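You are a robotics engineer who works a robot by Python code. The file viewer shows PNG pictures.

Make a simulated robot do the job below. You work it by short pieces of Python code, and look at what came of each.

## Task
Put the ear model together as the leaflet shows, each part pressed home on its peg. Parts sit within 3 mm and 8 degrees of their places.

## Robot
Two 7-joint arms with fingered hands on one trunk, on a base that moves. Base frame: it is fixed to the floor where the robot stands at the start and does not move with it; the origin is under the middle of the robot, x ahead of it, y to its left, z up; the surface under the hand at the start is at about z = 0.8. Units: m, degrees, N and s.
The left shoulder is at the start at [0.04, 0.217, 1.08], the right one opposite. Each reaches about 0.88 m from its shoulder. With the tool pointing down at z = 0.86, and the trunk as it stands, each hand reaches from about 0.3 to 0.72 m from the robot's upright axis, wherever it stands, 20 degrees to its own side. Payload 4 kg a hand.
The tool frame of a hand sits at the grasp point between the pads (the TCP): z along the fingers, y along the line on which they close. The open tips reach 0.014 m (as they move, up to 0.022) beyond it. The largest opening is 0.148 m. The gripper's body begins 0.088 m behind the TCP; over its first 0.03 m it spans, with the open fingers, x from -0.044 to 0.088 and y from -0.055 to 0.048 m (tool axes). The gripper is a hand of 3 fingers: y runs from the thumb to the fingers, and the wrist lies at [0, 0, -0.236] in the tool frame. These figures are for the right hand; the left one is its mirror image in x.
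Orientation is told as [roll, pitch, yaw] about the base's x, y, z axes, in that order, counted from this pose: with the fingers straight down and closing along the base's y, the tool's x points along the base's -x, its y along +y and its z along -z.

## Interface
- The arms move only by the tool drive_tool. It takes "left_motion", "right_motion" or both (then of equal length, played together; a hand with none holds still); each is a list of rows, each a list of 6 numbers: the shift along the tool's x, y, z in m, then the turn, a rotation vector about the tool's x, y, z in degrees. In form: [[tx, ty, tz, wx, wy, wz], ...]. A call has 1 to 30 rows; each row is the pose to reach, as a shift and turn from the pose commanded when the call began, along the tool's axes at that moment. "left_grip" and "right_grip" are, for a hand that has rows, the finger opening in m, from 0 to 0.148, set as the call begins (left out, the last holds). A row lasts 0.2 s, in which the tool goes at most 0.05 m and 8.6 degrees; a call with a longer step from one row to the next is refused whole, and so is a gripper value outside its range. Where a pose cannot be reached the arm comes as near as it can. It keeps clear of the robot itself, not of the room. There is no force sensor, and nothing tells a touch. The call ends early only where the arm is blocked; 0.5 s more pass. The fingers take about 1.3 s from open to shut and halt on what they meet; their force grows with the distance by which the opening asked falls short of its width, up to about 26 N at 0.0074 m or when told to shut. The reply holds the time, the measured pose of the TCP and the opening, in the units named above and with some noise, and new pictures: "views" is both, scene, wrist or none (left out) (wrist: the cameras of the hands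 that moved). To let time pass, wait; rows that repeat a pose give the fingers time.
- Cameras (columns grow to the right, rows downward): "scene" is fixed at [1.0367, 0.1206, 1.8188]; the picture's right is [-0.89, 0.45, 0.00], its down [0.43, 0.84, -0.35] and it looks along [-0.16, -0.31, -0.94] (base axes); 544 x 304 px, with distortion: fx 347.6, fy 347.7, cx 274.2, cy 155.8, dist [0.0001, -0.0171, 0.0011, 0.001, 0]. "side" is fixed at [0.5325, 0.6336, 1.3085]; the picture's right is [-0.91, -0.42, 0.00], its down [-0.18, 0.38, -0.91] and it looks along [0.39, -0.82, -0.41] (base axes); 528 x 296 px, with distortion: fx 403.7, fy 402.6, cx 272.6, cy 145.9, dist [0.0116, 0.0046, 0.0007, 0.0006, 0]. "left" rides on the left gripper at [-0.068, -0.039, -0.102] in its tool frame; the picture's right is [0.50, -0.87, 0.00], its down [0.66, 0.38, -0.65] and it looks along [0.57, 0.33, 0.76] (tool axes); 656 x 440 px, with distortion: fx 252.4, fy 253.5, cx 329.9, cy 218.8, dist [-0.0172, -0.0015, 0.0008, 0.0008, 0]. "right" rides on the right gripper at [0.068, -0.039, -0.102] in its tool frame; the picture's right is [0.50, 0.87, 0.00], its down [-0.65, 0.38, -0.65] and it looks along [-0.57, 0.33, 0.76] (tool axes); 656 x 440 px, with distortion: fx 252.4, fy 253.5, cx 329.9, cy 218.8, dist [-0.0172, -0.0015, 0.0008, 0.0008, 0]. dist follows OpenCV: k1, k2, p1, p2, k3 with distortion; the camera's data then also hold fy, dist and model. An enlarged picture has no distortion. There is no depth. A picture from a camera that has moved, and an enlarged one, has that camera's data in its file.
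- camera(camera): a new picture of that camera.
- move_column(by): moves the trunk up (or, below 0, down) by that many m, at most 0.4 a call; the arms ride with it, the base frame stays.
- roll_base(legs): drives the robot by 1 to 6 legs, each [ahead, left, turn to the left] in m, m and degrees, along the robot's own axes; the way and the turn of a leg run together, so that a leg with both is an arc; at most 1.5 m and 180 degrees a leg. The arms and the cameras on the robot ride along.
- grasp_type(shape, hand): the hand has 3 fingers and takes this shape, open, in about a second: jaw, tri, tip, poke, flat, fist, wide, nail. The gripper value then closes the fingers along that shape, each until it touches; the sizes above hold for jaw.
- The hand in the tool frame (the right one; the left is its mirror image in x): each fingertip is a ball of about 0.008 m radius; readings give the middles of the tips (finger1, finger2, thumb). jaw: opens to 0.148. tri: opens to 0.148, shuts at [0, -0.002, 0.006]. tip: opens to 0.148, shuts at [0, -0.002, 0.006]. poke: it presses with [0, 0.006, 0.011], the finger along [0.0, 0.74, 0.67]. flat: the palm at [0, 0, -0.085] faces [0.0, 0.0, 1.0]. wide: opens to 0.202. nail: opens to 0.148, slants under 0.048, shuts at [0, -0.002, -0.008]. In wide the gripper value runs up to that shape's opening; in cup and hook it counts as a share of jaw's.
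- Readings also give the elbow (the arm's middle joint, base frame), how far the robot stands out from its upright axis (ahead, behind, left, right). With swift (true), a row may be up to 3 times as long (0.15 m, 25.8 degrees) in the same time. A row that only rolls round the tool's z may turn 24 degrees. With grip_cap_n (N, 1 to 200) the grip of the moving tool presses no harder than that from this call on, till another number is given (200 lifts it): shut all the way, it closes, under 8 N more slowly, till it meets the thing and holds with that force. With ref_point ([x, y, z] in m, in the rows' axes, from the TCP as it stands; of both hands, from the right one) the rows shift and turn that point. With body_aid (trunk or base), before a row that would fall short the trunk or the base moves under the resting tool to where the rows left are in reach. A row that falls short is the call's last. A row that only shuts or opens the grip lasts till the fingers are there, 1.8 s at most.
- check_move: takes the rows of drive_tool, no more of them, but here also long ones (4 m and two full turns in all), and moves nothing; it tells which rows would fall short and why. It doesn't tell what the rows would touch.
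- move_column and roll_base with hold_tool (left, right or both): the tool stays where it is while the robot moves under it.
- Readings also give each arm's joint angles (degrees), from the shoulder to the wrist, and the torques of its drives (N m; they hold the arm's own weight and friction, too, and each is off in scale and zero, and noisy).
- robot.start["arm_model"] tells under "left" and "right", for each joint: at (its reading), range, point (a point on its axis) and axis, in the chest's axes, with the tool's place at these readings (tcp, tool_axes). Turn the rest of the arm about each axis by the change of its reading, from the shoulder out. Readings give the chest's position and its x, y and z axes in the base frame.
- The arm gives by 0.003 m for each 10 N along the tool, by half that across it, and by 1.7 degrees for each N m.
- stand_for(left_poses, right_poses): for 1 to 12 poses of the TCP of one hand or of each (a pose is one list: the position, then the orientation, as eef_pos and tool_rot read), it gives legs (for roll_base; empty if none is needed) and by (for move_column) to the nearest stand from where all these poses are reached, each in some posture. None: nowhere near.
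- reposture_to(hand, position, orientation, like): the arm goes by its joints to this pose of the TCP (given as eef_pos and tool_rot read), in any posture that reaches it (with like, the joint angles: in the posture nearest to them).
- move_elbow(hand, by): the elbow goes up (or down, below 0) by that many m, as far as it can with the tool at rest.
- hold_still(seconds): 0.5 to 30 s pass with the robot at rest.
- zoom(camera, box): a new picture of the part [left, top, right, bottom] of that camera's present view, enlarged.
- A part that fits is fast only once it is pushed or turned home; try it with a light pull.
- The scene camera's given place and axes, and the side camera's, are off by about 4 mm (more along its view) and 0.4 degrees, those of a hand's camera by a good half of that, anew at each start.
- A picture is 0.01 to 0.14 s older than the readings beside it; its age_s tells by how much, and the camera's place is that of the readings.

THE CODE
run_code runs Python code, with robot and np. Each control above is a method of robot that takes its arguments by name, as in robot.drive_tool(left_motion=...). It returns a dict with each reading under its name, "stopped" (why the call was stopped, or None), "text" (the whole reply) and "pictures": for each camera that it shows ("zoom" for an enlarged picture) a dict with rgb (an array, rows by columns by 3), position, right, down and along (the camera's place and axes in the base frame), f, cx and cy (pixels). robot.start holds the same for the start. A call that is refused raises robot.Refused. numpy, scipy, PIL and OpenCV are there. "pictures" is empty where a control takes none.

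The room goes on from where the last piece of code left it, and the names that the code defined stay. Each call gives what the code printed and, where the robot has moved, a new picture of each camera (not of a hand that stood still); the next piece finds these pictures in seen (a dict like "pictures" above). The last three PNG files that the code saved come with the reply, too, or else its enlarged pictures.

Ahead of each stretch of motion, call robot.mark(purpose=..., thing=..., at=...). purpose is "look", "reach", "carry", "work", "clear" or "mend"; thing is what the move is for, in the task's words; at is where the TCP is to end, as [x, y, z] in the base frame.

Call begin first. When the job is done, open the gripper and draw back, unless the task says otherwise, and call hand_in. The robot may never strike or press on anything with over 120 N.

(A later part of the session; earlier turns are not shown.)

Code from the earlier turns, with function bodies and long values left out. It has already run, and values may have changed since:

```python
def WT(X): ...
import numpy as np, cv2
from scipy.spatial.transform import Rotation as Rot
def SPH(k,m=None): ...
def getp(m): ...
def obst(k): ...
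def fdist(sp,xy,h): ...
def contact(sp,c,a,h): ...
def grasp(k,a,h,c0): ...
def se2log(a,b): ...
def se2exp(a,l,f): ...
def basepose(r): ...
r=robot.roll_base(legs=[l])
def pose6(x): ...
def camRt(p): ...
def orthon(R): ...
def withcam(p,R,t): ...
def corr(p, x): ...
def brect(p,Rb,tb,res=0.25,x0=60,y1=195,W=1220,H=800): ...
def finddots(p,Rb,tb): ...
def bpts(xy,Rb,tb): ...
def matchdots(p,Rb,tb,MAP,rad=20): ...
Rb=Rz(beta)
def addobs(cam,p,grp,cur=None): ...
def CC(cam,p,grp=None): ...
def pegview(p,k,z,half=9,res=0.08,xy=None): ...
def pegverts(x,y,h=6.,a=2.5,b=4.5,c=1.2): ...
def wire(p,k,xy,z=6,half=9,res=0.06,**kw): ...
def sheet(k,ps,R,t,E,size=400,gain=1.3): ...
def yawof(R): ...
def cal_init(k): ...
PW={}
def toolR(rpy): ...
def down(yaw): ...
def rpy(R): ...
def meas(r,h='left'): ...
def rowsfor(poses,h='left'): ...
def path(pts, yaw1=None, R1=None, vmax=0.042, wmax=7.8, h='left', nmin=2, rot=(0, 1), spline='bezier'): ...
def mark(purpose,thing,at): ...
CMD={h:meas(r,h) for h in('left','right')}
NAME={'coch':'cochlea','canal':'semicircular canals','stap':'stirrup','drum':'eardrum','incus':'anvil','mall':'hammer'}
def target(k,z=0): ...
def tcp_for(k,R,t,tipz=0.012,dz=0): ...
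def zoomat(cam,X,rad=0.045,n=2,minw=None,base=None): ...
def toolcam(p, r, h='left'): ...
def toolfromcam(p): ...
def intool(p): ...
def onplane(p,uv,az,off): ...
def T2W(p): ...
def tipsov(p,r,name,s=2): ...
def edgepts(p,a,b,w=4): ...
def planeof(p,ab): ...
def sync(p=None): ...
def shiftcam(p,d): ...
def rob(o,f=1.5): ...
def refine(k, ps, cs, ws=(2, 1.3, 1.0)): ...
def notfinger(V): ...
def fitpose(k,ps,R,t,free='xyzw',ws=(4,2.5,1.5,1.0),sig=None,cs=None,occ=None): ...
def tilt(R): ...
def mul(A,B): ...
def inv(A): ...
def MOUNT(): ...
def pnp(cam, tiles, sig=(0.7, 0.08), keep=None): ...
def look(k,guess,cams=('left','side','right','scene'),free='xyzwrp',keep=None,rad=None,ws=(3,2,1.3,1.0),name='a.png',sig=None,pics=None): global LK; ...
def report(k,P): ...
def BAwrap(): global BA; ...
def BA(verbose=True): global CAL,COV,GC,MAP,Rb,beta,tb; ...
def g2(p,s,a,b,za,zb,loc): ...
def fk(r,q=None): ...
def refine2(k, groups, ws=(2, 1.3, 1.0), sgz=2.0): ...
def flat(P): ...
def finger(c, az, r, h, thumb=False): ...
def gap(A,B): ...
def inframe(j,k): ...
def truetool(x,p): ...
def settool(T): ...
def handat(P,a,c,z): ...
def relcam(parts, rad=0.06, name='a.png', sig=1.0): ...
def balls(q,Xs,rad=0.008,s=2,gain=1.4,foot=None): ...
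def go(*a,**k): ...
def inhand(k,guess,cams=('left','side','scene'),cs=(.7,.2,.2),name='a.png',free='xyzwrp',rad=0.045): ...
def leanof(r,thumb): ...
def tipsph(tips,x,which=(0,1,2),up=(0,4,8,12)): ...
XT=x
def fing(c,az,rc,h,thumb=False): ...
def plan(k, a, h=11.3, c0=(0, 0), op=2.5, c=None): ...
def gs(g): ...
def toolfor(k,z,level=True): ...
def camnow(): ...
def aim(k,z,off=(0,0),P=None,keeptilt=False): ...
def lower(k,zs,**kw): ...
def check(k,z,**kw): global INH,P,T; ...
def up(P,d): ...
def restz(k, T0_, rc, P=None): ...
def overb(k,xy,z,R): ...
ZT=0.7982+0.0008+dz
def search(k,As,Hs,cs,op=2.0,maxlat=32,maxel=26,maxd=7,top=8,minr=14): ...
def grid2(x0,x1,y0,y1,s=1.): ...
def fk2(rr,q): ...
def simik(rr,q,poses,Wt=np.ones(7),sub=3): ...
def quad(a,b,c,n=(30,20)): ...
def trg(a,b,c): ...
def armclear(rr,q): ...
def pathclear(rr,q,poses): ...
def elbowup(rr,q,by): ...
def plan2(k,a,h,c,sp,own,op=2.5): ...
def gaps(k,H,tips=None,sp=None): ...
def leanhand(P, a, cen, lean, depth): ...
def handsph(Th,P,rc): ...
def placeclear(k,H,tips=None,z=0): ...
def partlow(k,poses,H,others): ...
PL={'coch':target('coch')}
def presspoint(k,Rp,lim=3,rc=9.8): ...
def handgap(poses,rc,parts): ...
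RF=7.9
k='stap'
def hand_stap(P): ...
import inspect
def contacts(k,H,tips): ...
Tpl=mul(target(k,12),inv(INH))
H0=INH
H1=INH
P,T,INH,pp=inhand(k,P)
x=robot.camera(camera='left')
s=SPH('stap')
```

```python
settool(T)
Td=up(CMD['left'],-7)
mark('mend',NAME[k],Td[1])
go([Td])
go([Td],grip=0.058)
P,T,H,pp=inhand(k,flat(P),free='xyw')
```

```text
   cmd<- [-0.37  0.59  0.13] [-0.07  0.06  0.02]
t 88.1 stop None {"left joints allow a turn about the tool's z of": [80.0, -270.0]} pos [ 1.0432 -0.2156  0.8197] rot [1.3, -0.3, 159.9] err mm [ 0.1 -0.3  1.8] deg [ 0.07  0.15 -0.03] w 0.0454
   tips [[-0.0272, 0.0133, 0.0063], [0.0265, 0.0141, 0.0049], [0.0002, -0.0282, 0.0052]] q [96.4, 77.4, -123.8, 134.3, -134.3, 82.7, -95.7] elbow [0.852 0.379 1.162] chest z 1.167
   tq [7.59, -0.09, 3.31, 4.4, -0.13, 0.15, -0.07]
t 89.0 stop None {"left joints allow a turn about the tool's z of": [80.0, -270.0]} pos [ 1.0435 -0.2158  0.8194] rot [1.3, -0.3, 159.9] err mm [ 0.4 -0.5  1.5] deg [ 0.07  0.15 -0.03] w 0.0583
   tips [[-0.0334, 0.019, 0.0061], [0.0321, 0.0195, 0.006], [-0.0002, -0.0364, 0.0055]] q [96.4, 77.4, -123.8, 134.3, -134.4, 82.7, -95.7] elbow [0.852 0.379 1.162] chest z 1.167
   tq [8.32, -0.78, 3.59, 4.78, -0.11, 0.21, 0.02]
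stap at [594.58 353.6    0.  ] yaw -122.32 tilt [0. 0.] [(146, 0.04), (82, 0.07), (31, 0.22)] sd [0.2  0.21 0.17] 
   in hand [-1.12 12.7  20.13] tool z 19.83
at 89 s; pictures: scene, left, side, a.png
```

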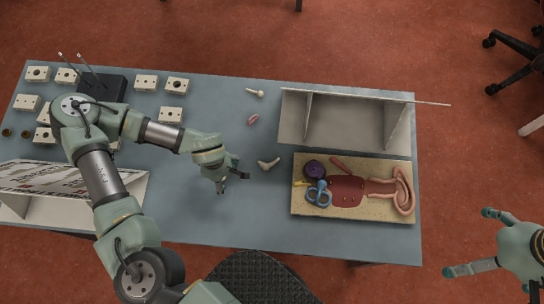

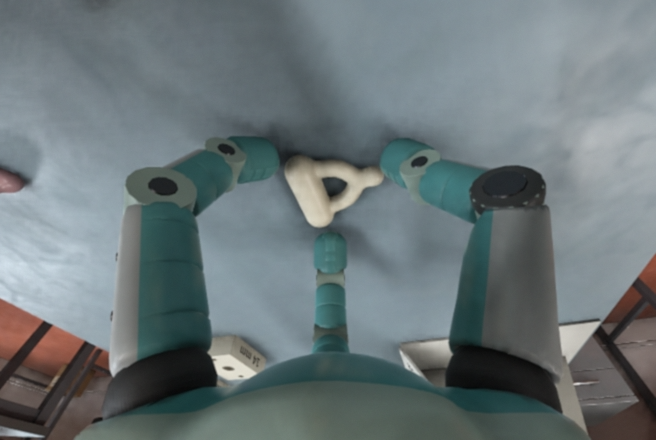

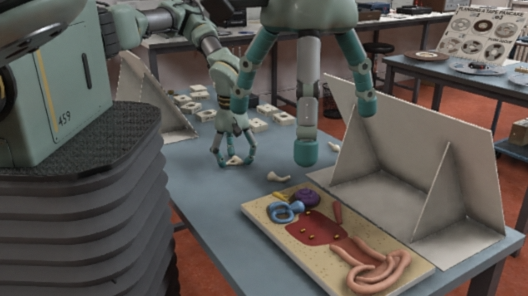

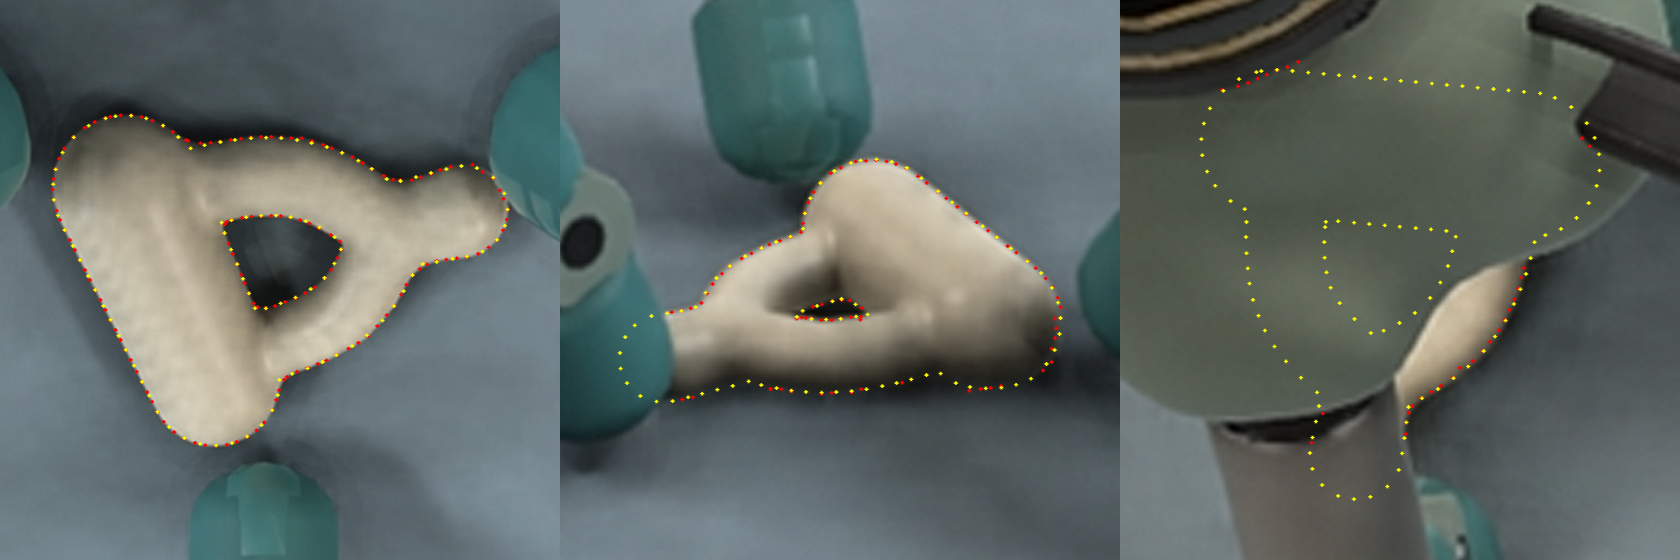

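```python
PW['stap']=P;settool(T)
aG=180;g=plan('stap',180,10.3,(-13,0));print(g)
def hand_stap(P): return leanhand(P,180,(-13.35,-0.2,10.25),-1.5,0)
Rg,tg=hand_stap(P);print(np.round((tg-T[1])*1e3,2))
poses=path([tg],R1=Rg,nmin=3);print(len(poses))
handgap(poses,39.9,{'stap':P})
mark('mend',NAME[k],tg)
go(poses)
P,T,H,pp=inhand(k,PW['stap'],free='xyw')
Rg,tg=hand_stap(P)
print('tool err (part frame)',np.round((T[1]-tg)@P[0]*1e3,2),np.round(np.degrees(Rot.from_matrix(T[0]@Rg.T).as_rotvec()),2),'part moved',np.round((P[1]-PW['stap'][1])*1e3,2))
print(contacts(k,H,r['left_fingertips']))
```

```text
cmd<- [0.56 0.43 0.88] [-0.01 -0.08 -0.08]
{'k': 'stap', 'a': 180, 'h': 10.3, 'c': array([-13.274,  -0.262]), 'r': [np.float64(34.65707571052794), np.float64(34.657075710527934), np.float64(34.65707571052795)], 'lat': [1, -14, 14], 'el': [28, 16, 16], 'cl': [21.9, 6.3, -4.9], 'cl2': [21.2, 5.1, -6.5]}
[ 1.45 -0.42 -3.29]
3
   hand gaps {'stap': 2.4}
t 90.1 stop None {"left joints allow a turn about the tool's z of": [70.0, -290.0]} pos [ 1.0436 -0.2169  0.8154] rot [1.6, -0.2, 147.6] err mm [-1.5 -1.6 -0.1] deg [ 0.02  0.22 -0.08] w 0.0587
   tips [[-0.0316, 0.0197, 0.0054], [0.0321, 0.0195, 0.006], [-0.0002, -0.0364, 0.0055]] q [96.7, 77.5, -124.9, 134.3, -134.8, 81.6, -107.4] elbow [0.854 0.383 1.162] chest z 1.167
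   tq [8.39, -0.99, 3.23, 4.25, -0.08, 0.16, -0.05]
stap at [594.63 353.58   0.  ] yaw -122.26 tilt [0. 0.] [(143, 0.04), (85, 0.07), (52, 0.19)] sd [0.19 0.2  0.17] 
   in hand [ 0.81 12.42 17.13] tool z 16.8
tool err (part frame) [ 0.66 -0.58  0.26] [ 0.04  0.03 -0.09] part moved [ 0.04 -0.04  0.  ]
[{'d': np.float64(11.2), 'lat': 9, 'el': 18}, {'d': np.float64(10.5), 'lat': -8, 'el': 16}, {'d': np.float64(9.0), 'lat': -3, 'el': 27}]
at 90 s; pictures: scene, left, side, a.png
```

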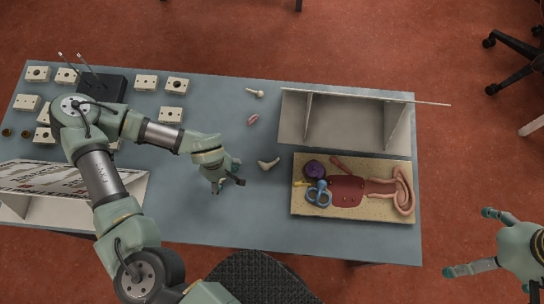

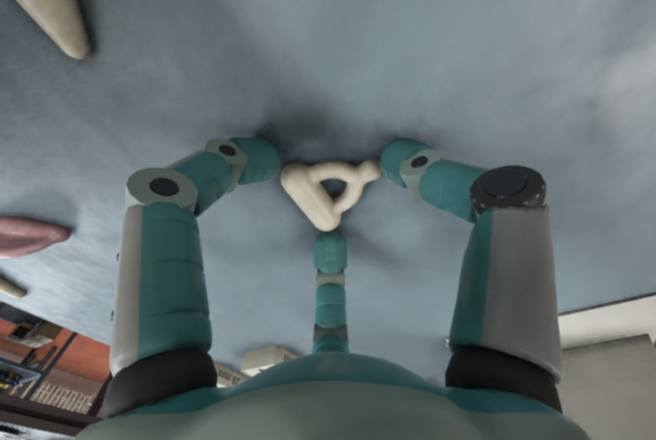

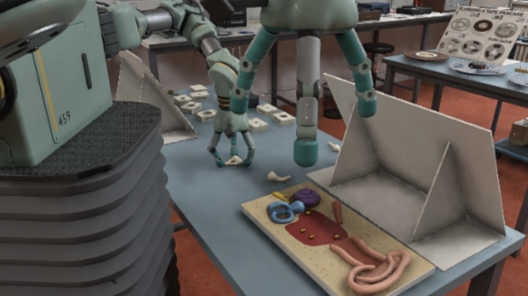

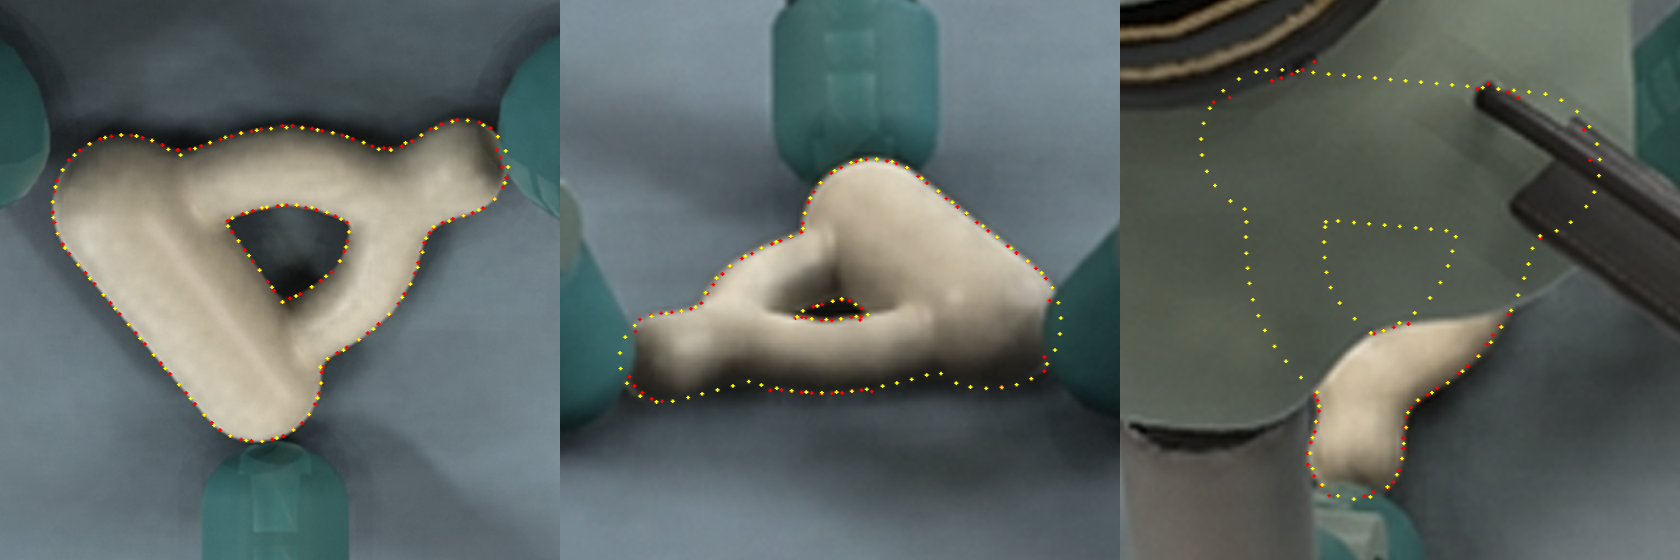

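```python
PW['stap']=P;settool(T)
go([(Rg,tg-[0,0,0.0002])],grip=0.0,grip_cap_n=3)
P,T,INH,pp=inhand(k,P)
print('part moved',np.round((P[1]-PW['stap'][1])*1e3,2),round(yawof(P[0])-yawof(PW['stap'][0]),2))
print(contacts(k,INH,r['left_fingertips']))
```

```text
cmd<- [-0.81 -0.28  0.26] [ 0.04  0.03 -0.03]
t 90.9 stop None {"left joints allow a turn about the tool's z of": [70.0, -280.0]} pos [ 1.0443 -0.2162  0.8154] rot [1.5, -0.2, 147.7] err mm [-0.8 -0.8  0.1] deg [ 0.11  0.17 -0.04] w 0.049
   tips [[-0.0282, 0.016, 0.0067], [0.0294, 0.0168, 0.0062], [0.0004, -0.032, 0.0061]] q [96.6, 77.7, -124.9, 134.5, -134.9, 81.6, -107.5] elbow [0.855 0.38  1.162] chest z 1.1662
   tq [6.98, -0.08, 2.85, 4.13, -0.21, 0.18, -0.01]
stap at [595.1  352.16  -0.58] yaw -122.61 tilt [ 0.14 -0.32] [(124, 0.04), (67, 0.05), (34, 0.18)] sd [0.22 0.29 0.32 0.3  0.32 0.58] 
   in hand [ 0.28 15.09 17.56] tool z 16.59
part moved [-0.37 -1.45 -0.58] -0.35
[{'d': np.float64(5.9), 'lat': 25, 'el': 21}, {'d': np.float64(7.1), 'lat': -23, 'el': 20}, {'d': np.float64(7.3), 'lat': 0, 'el': 29}]
at 91 s; pictures: scene, left, side, a.png
```

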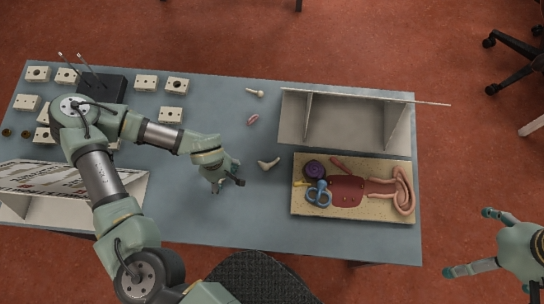

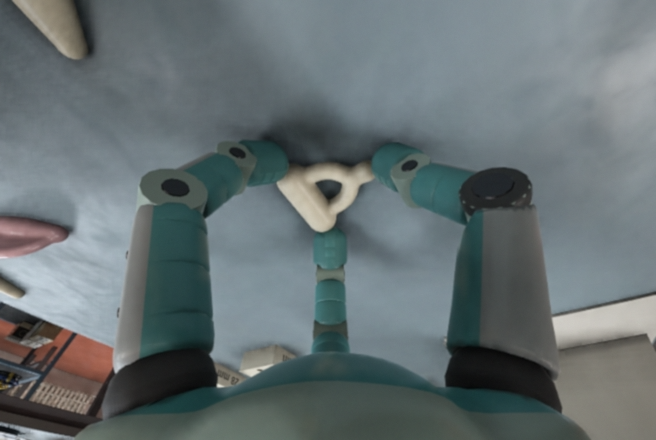

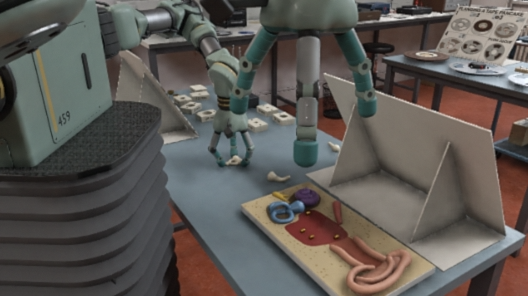

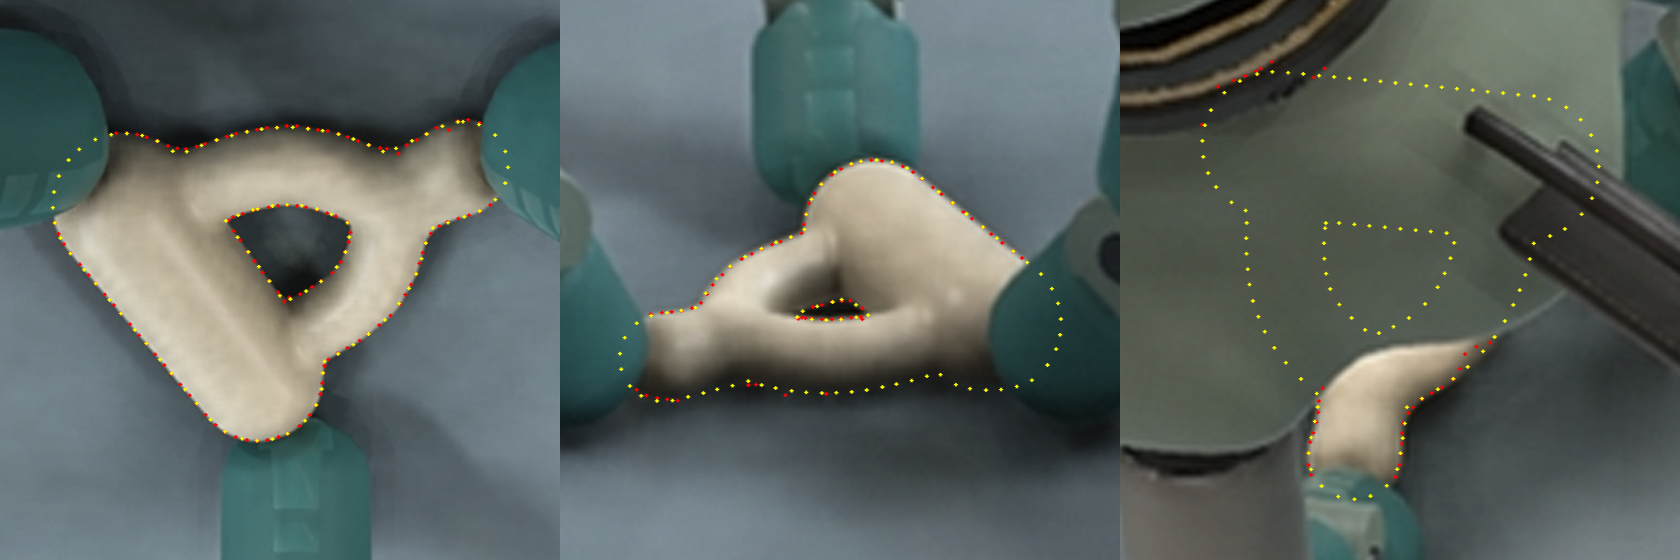

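```python
settool(T);Tpl=mul(target(k,12),inv(INH))
mark('carry',NAME[k],Tpl[1])
H0=INH
go([up(CMD['left'],4),up(CMD['left'],11)])
P,T,INH,pp=inhand(k,mul(CMD['left'],H0))
print('change',np.round((INH[1]-H0[1])*1e3,2),np.round(np.degrees(Rot.from_matrix(INH[0]@H0[0].T).as_rotvec()),2))
print(contacts(k,INH,r['left_fingertips']))
```

```text
cmd<- [0.72 0.26 0.24] [ 0.09  0.11 -0.14]
t 91.9 stop None {"left joints allow a turn about the tool's z of": [70.0, -290.0]} pos [ 1.0453 -0.2159  0.8257] rot [1.5, -0.2, 147.6] err mm [-0.6 -0.8 -0.8] deg [ 0.02  0.06 -0.  ] w 0.0491
   tips [[-0.0282, 0.016, 0.0067], [0.0292, 0.0167, 0.0063], [0.0004, -0.032, 0.0061]] q [98.1, 78.4, -124.2, 135.4, -134.2, 83.6, -108.6] elbow [0.86  0.383 1.165] chest z 1.1662
   tq [8.69, -0.65, 3.69, 4.94, -0.14, 0.29, -0.07]
stap at [595.13 352.8    9.59] yaw -122.64 tilt [ 0.28 -0.07] [(123, 0.06), (86, 0.08), (31, 0.15)] sd [0.23 0.28 0.31 0.3  0.28 0.56] 
   in hand [ 0.13 14.8  17.4 ] tool z 26.59
change [-0.14 -0.3  -0.16] [ 0.01 -0.25  0.03]
[{'d': np.float64(5.7), 'lat': 24, 'el': 20}, {'d': np.float64(7.0), 'lat': -22, 'el': 20}, {'d': np.float64(7.0), 'lat': 1, 'el': 29}]
at 92 s; pictures: scene, left, side, a.png
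```

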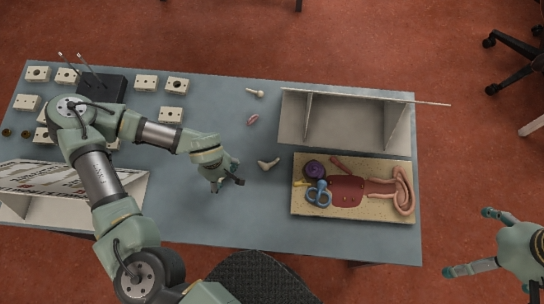

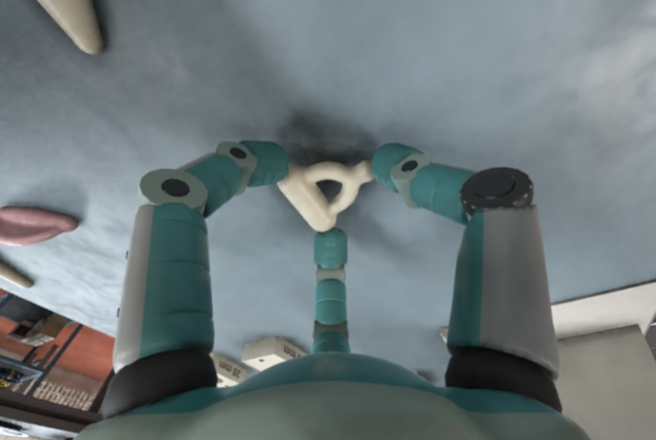

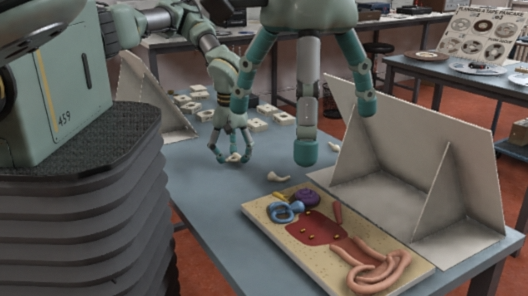

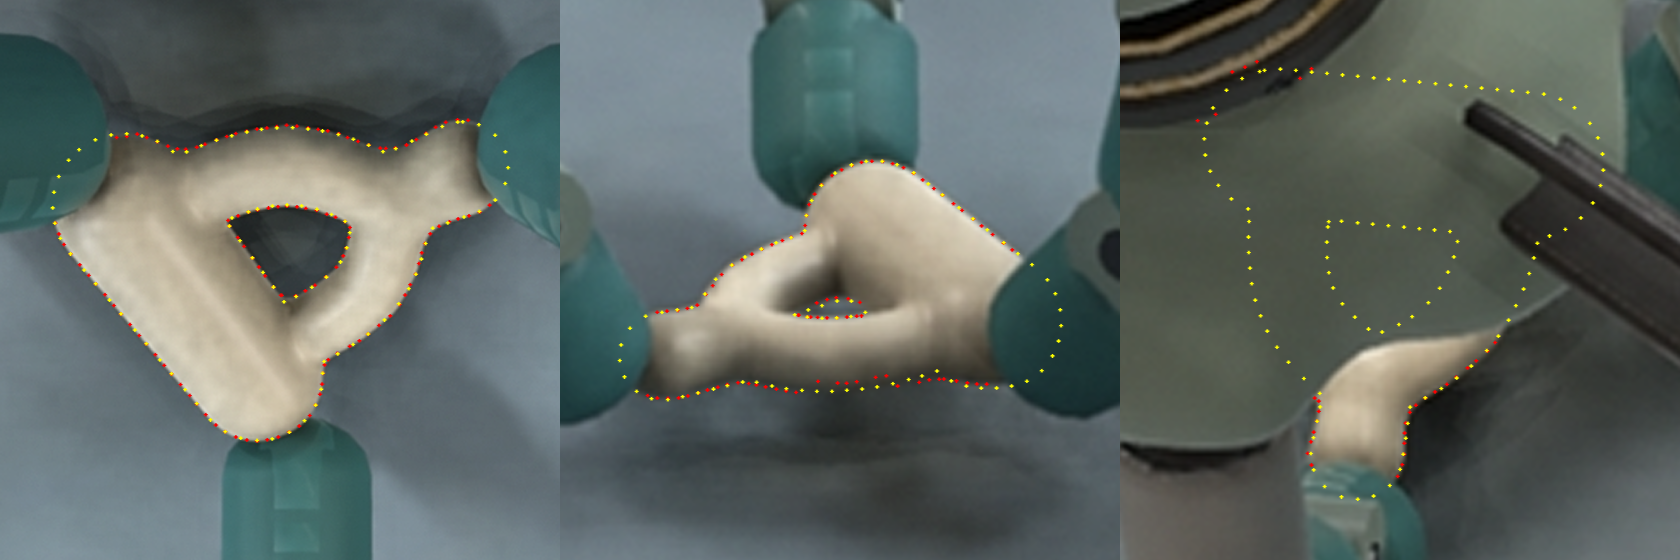

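```python
settool(T);Tpl=mul(target(k,13),inv(INH))
t0=CMD['left'][1];t1=Tpl[1]
print(np.round(WT(t0),3),np.round(WT(t1),3),placeclear(k,INH),placeclear(k,INH,z=3.5),placeclear(k,INH,z=13))
poses=path([t0+[0,0,.075],(t0+t1)/2+[0,0,.06],t1+[0,0,.075],t1],R1=Tpl[0],rot=(0.03,0.9))
print(len(poses),[round((p_[1][2]-ZT)*1e3) for p_ in poses])
oth={'incus':PW['incus'],'coch':PL['coch'],'canal':PL['canal']}
partlow(k,poses,INH,oth)
pathclear(r,r['left_joint angles'],poses)
print(robot.check_move(left_motion=rowsfor(poses))['text'])
```

```text
cmd<- [ 0.34  0.19 -0.99] [-0.    0.04  0.01]
[0.595 0.368 0.825] [0.249 0.36  0.849] [7.7, -5.2, 21.3] [8.7, -2.3, 22.0] [13.0, 6.4, 25.2]
16 [32, 49, 67, 79, 86, 92, 96, 98, 100, 100, 99, 95, 88, 72, 56, 50]
   least gaps {'incus': 56.0, 'coch': 13.0, 'canal': 5.7, 'table': 12.7}
   clearance mm {'upper': 53, 'elbow': 72, 'fore': 79, 'wrist': 104, 'cam': 90, 'fingers': 87} end q [  86.   22.  -99.   91. -123.   98.  -14.] elbow [0.513 0.32  1.137]
every row is in reach
left fingertips at the last pose, as now bent (base frame): [[0.749, -0.069, 0.843], [0.778, -0.02, 0.842], [0.722, -0.02, 0.841]]
at 92 s; pictures: scene, side
```

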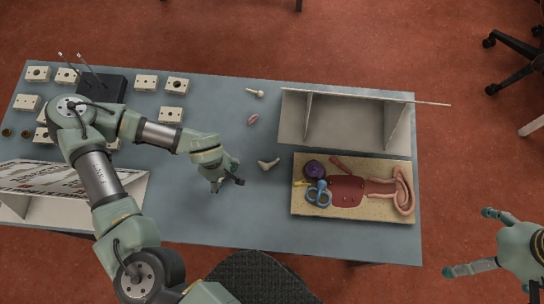

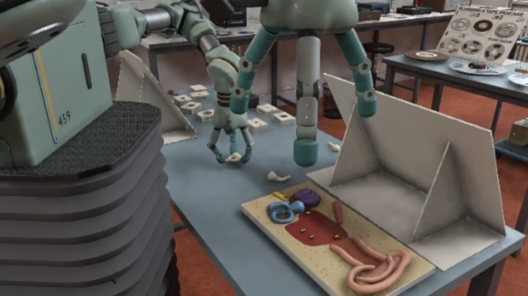

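```python
Tpl=mul(target(k,15),inv(INH));t1=Tpl[1]
poses=path([t0+[0,0,.06],(t0+t1)/2+[0,0,.05],t1+[0,0,.07],t1],R1=Tpl[0],rot=(0.03,0.9))
print(len(poses),[round((p_[1][2]-ZT)*1e3) for p_ in poses]);partlow(k,poses,INH,oth)
mark('carry',NAME[k],mul(target(k,4),inv(INH))[1])
go(poses)
H0=INH
P,Cm=look(k,mul(camnow(),INH));T=mul(Cm,inv(MOUNT()));INH=mul(inv(T),P)
print('change',np.round((INH[1]-H0[1])*1e3,2),np.round(np.degrees(Rot.from_matrix(INH[0]@H0[0].T).as_rotvec()),2))
print(contacts(k,INH,r['left_fingertips']))
```

```text
16 [32, 47, 62, 71, 78, 83, 87, 91, 93, 94, 94, 92, 86, 73, 58, 52]
   least gaps {'incus': 47.7, 'coch': 14.2, 'canal': 6.6, 'table': 12.5}
t 96.1 stop None {"left joints allow a turn about the tool's z of": [160.0, -210.0]} pos [ 0.7503 -0.0381  0.8495] rot [2.1, -0.5, -121.0] err mm [-0.4 -3.  -1.6] deg [-0.52 -0.07  0.09] w 0.0498
   tips [[-0.0293, 0.0158, 0.0053], [0.0299, 0.0173, 0.0057], [0.0004, -0.032, 0.0061]] q [85.4, 22.3, -97.5, 91.9, -125.4, 99.6, -13.8] elbow [0.515 0.317 1.134] chest z 1.1677
   tq [19.42, 1.11, 5.0, 3.96, -0.18, 0.16, -0.04]
   pnp left [19, 8, 23] [ 0.13 -0.06 -0.74  0.01  0.    0.05] rms 0.43
   pnp side [90] [-0.01  0.03  0.01  0.   -0.    0.  ] rms 0.23
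   pnp right [64] [-0.24  0.54  1.2   0.11  0.02 -0.1 ] rms 0.24
   pnp scene [85] [0.03 0.13 0.06 0.   0.   0.  ] rms 0.26
stap off target (board mm) [ 0.31 -2.31 13.72] yaw 0.29 tilt [-0.74 -0.74]
    [(108, 0.06), (95, 0.09), (120, 0.12), (42, 0.05)] sd [0.09 0.1  0.12 0.17 0.25 0.27]
change [0.51 0.59 0.55] [-0.46 -0.52 -0.33]
[{'d': np.float64(7.9), 'lat': 27, 'el': 24}, {'d': np.float64(7.7), 'lat': -22, 'el': 24}, {'d': np.float64(7.9), 'lat': -1, 'el': 31}]
at 96 s; pictures: scene, left, side, a.png
```

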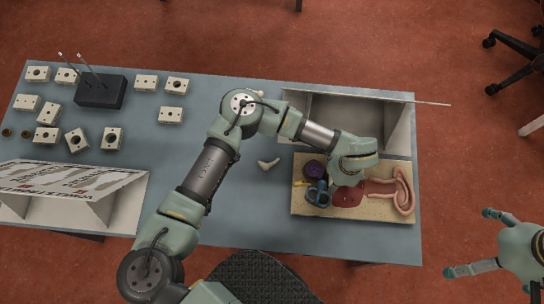

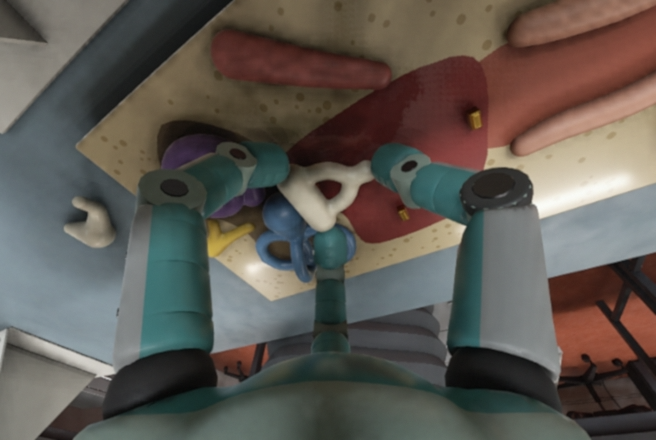

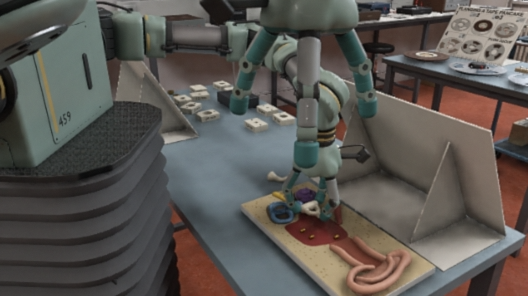

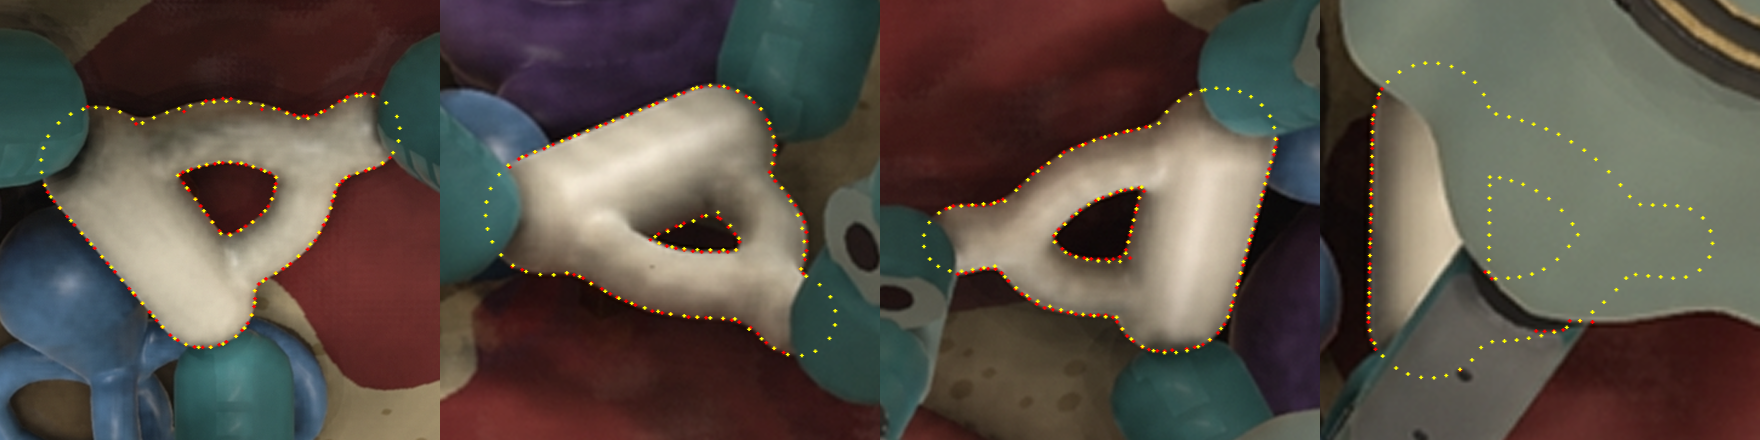

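```python
settool(T)
def rolled(k,z,rx=0,ry=0,off=(0,0)):
    Rt,tt=target(k,z);return Rt@Rot.from_rotvec(np.radians([rx,ry,0])).as_matrix(),tt+Rb@np.r_[off,0]/1e3
def clearat(k,Pp,H,tips=None):
    Th=mul(inv(target(k)),mul(Pp,inv(H)));out=[]
    for i in range(3):
        f=tipsph(tips or r['left_fingertips'],XT,(i,),up=(0,4,8,12,16,20));f=np.c_[f[:,:3]@Th[0].T+Th[1]*1e3,f[:,3]];out.append((round(gap(f,obst(k)),1),round(float((f[:,2]-f[:,3]).min()),1)))
    return out
for rx,z in((0,4),(4,4),(4,3.5),(5,3.5),(5,3)): print(rx,z,clearat(k,rolled(k,z,rx),INH))
poses=[mul(rolled(k,z,rx),inv(INH)) for z,rx in((11,2),(8.5,4),(6.8,4),(5.2,4),(3.6,4))]
go(poses)
H1=check(k,3.6)
print(contacts(k,H1,r['left_fingertips']))
```

```text
cmd<- [-1.76 -2.15 -0.82] [-0.33 -0.12 -0.03]
0 4 [(10.2, 5.7), (-0.7, 5.9), (21.9, 4.3)]
4 4 [(9.5, 3.4), (1.5, 8.0), (21.2, 4.3)]
4 3.5 [(9.3, 2.9), (1.1, 7.5), (21.1, 3.8)]
5 3.5 [(9.2, 2.4), (1.6, 8.1), (20.9, 3.8)]
5 3 [(9.1, 1.9), (1.2, 7.6), (20.8, 3.3)]
t 97.3 stop None {"left joints allow a turn about the tool's z of": [160.0, -210.0]} pos [ 0.7504 -0.0352  0.8414] rot [1.4, 4.3, -121.2] err mm [1.1 1.2 1.1] deg [-0.16 -0.01  0.21] w 0.0498
   tips [[-0.0293, 0.0158, 0.0053], [0.0299, 0.0173, 0.0057], [0.0004, -0.032, 0.0061]] q [83.2, 23.1, -95.8, 88.8, -121.7, 98.1, -17.7] elbow [0.521 0.32  1.125] chest z 1.1677
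   tq [19.34, 0.06, 4.76, 3.82, -0.06, 0.18, 0.08]
   pnp left [17, 11, 23] [ 0.58 -0.25  0.13 -0.04  0.08  0.01] rms 0.53
   pnp side [89] [ 0.    0.02 -0.03  0.   -0.    0.  ] rms 0.21
   pnp right [67] [-0.27  0.48  1.15  0.1   0.02 -0.1 ] rms 0.25
   pnp scene [89] [ 0.05  0.17  0.03  0.   -0.    0.  ] rms 0.33
stap off target (board mm) [-0.2   0.13  4.  ] yaw 0.01 tilt [3.89 0.32]
    [(98, 0.04), (86, 0.11), (95, 0.1), (60, 0.16)] sd [0.09 0.1  0.12 0.18 0.25 0.28]
   in hand [ 0.57 15.42 17.89] change [-0.08  0.03 -0.06] tool-cmd (board) [-0.24  0.15  0.32] tool z 21.41
[{'d': np.float64(7.8), 'lat': 27, 'el': 24}, {'d': np.float64(7.7), 'lat': -22, 'el': 24}, {'d': np.float64(7.8), 'lat': -1, 'el': 30}]
at 97 s; pictures: scene, left, side, a.png
```

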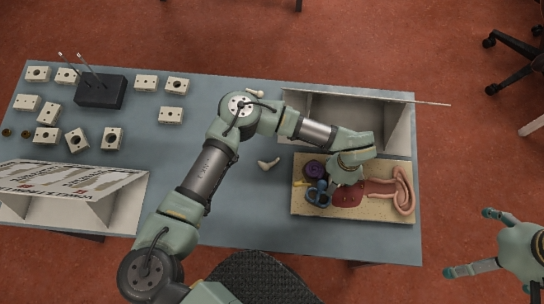

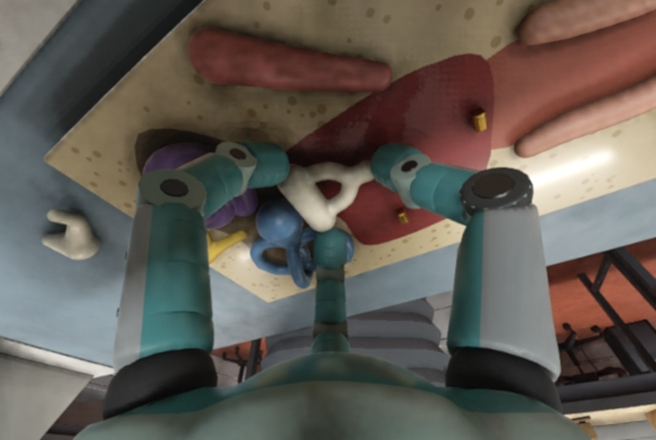

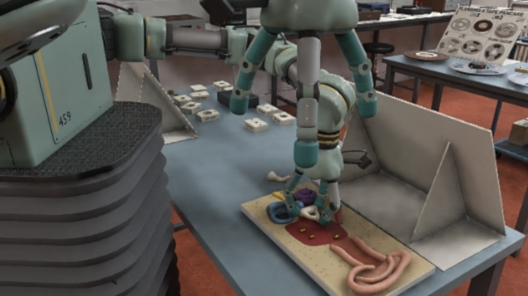

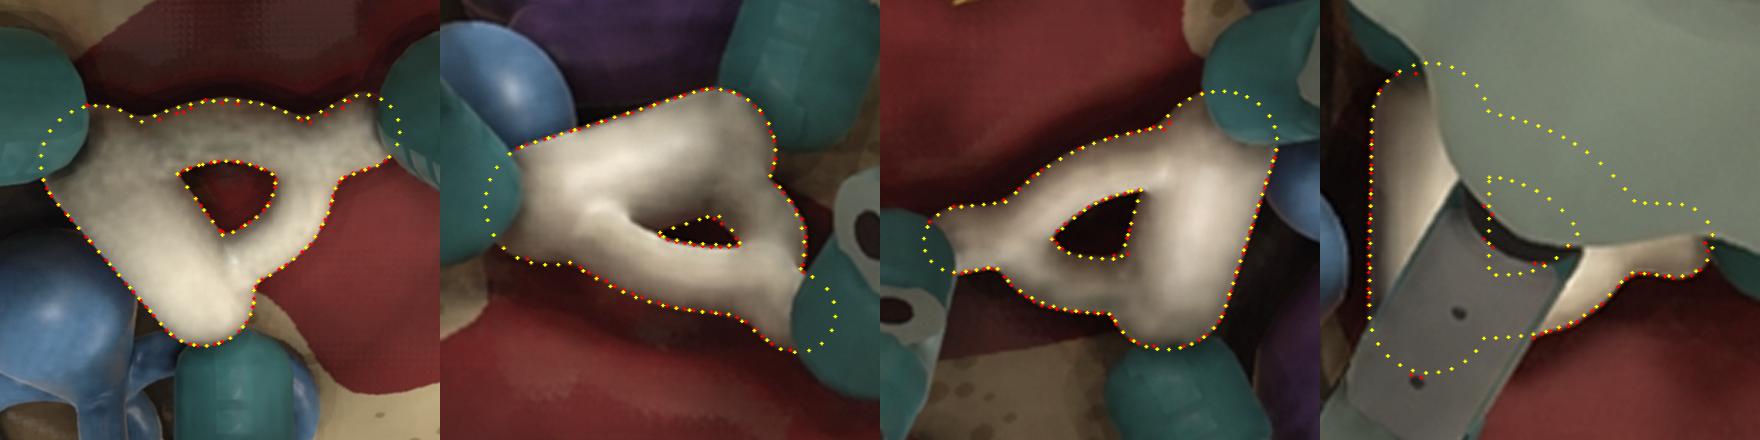

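```python
Rp=down(yawof(target(k)[0])+180+90)
for x in(-4.9,-5.5,-6,-7):
    zs=restz(k,overb(k,(x,0),0,Rp),9.8);zc=zs[:2].mean();print(x,np.round(zs,2))
    handgap([overb(k,(x,0),zc-d,Rp) for d in(0,1,2)],9.8,PL)
    handgap([overb(k,(x,0),zc+3,Rp)],38,PL)
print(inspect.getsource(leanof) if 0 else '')
```

```text
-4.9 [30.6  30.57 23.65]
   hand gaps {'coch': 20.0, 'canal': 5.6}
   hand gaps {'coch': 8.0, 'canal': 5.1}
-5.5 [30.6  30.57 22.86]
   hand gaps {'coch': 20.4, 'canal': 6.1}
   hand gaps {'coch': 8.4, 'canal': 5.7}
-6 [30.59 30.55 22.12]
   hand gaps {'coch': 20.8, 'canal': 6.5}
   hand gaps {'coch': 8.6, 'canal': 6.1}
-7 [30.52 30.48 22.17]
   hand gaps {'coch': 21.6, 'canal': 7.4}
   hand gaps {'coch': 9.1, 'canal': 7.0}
at 97 s; pictures: none, as the robot has not moved
```

```python
settool(T)
xy=np.array([-5.2,0]);zc=30.6
Ta=overb(k,xy,zc+3,Rp)
poses=[CMD['left']]+path([CMD['left'][1]+[0,0,.010],Ta[1]],R1=Rp,vmax=0.015,nmin=3,rot=(0.3,1))
handgap(poses,37.9,dict(PL,stap=target(k)))
print([np.round((p_[1]-target(k)[1])@Rb*1e3,1) for p_ in poses])
mark('work',NAME[k],overb(k,xy,zc,Rp)[1])
go(poses,grip=0.054)
P,Cm=look(k,target(k));T=mul(Cm,inv(MOUNT()))
print('tool',np.round((T[1]-target(k)[1])@Rb*1e3,2))
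```

```text
cmd<- [-0.13  0.26  0.32] [-0.01 -0.08  0.19]
   hand gaps {'coch': 7.9, 'canal': 1.4, 'stap': 2.1}
[array([-16. ,  -1.8,  21.4]), array([-15.4,  -1.7,  25.8]), array([-9.3, -0.7, 32.3]), array([-5.2,  0. , 33.6])]
t 99.2 stop None {"left joints allow a turn about the tool's z of": [170.0, -210.0]} pos [ 0.76   -0.0419  0.8536] rot [-0.1, 0.0, -121.3] err mm [ 0.6 -1.7  0.8] deg [0.05 0.09 0.04] w 0.0536
   tips [[-0.0298, 0.0173, 0.0063], [0.0301, 0.0188, 0.0066], [0.0003, -0.0346, 0.0055]] q [84.9, 25.4, -96.6, 96.4, -125.8, 98.2, -11.9] elbow [0.534 0.312 1.136] chest z 1.1677
   tq [19.74, 0.37, 4.75, 3.5, -0.16, 0.29, -0.03]
   pnp left [18, 8, 22] [-0.49 -0.36 -0.49 -0.04 -0.01 -0.07] rms 0.39
   pnp side [92] [-0.03  0.01 -0.02  0.   -0.    0.  ] rms 0.25
   pnp right [68] [-0.15  0.4   1.12  0.1   0.01 -0.1 ] rms 0.24
   pnp scene [90] [ 0.06  0.17  0.04  0.   -0.    0.  ] rms 0.31
stap off target (board mm) [-0.28  0.08 -0.49] yaw -0.17 tilt [0.1  0.28]
    [(107, 0.06), (107, 0.14), (128, 0.08), (45, 0.18)] sd [0.09 0.1  0.13 0.19 0.26 0.29]
tool [-4.39 -0.07 33.86]
at 99 s; pictures: scene, left, side, a.png
```

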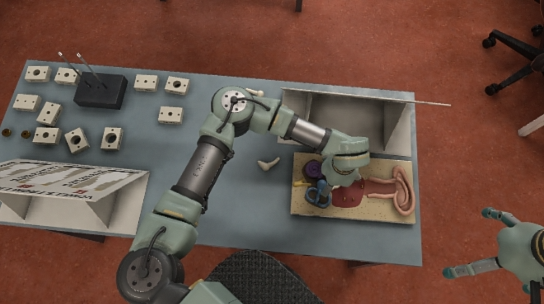

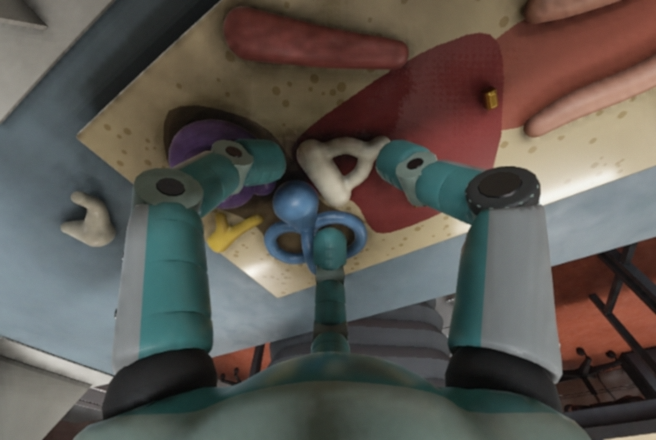

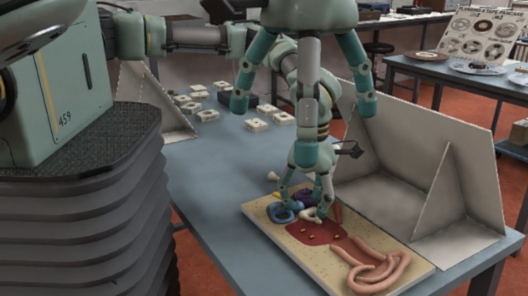

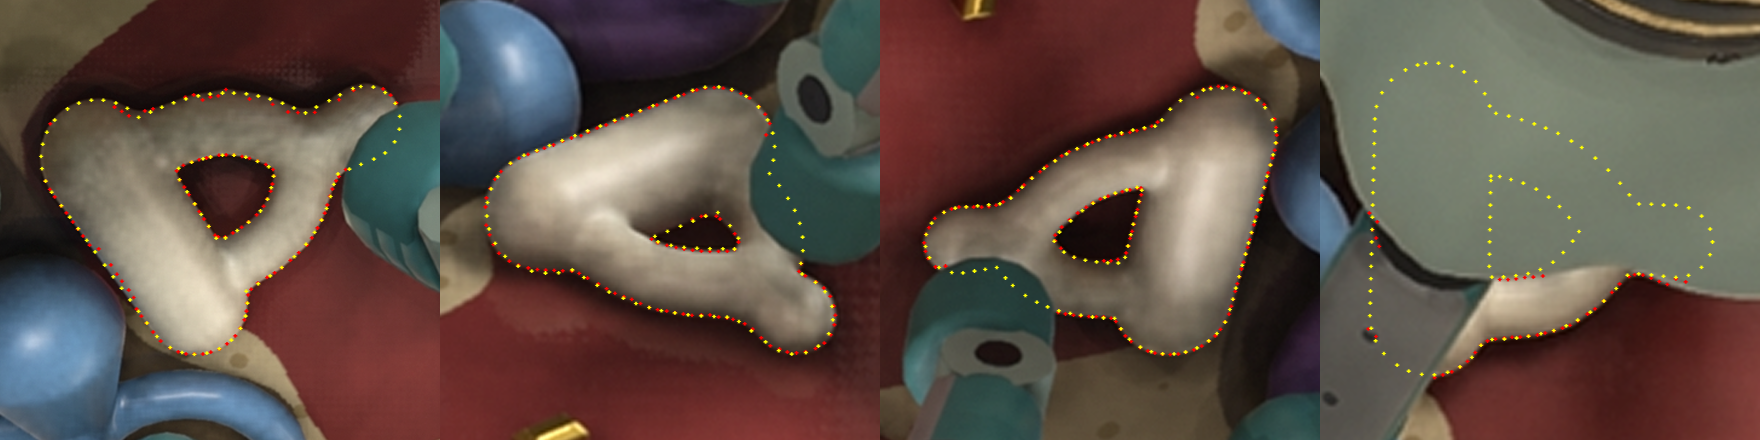

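```python
settool(T)
for rc in(32,26,20,14): handgap([overb(k,xy,zc+3,Rp)],rc,dict(PL,stap=P))
go([Ta]+[overb(k,xy,zc+d,Rp) for d in(0,-2.5,-5,-7,-7)],grip=0.0,grip_cap_n=200)
H1=check(k,0)
```

```text
cmd<- [ 0.65 -0.48  0.26] [ 0.08 -0.05  0.02]
   hand gaps {'coch': 10.3, 'canal': 8.2, 'stap': 8.2}
   hand gaps {'coch': 13.0, 'canal': 6.8, 'stap': 6.2}
   hand gaps {'coch': 16.3, 'canal': 6.5, 'stap': 4.2}
   hand gaps {'coch': 20.0, 'canal': 7.4, 'stap': 3.6}
t 101.0 stop None {"left joints allow a turn about the tool's z of": [170.0, -210.0]} pos [ 0.7607 -0.0384  0.8444] rot [0.2, 0.0, -121.3] err mm [1.3 1.8 1.6] deg [-0.1  -0.17  0.04] w 0.0164
   tips [[-0.0214, 0.0123, 0.005], [0.018, 0.0114, 0.0062], [-0.0003, -0.0088, 0.0062]] q [84.1, 24.9, -96.8, 95.5, -126.0, 97.6, -11.9] elbow [0.534 0.314 1.128] chest z 1.1666
   tq [16.68, 0.77, 3.98, 2.72, -0.53, -0.2, -0.07]
   pnp left [20, 13, 20] [ 0.94 -1.08  0.34 -0.16 -0.    0.17] rms 0.7
   pnp side [96] [ 0.03  0.03  0.02  0.01 -0.01 -0.  ] rms 0.22
   pnp right [65] [0.29 1.17 1.13 0.07 0.03 0.01] rms 0.24
   pnp scene [86] [ 0.02  0.16  0.02  0.   -0.   -0.  ] rms 0.27
stap off target (board mm) [-0.52 -0.17 -0.28] yaw 0.07 tilt [-0.41  0.  ]
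    [(62, 0.07), (90, 0.15), (89, 0.07), (26, 0.11)] sd [0.11 0.14 0.18 0.24 0.56 0.36]
   in hand [-1.96  4.26 26.12] change [ -2.61 -11.13   8.17] tool-cmd (board) [0.25 1.63 2.23] tool z 25.83
at 115 s; pictures: scene, left, side, a.png
```

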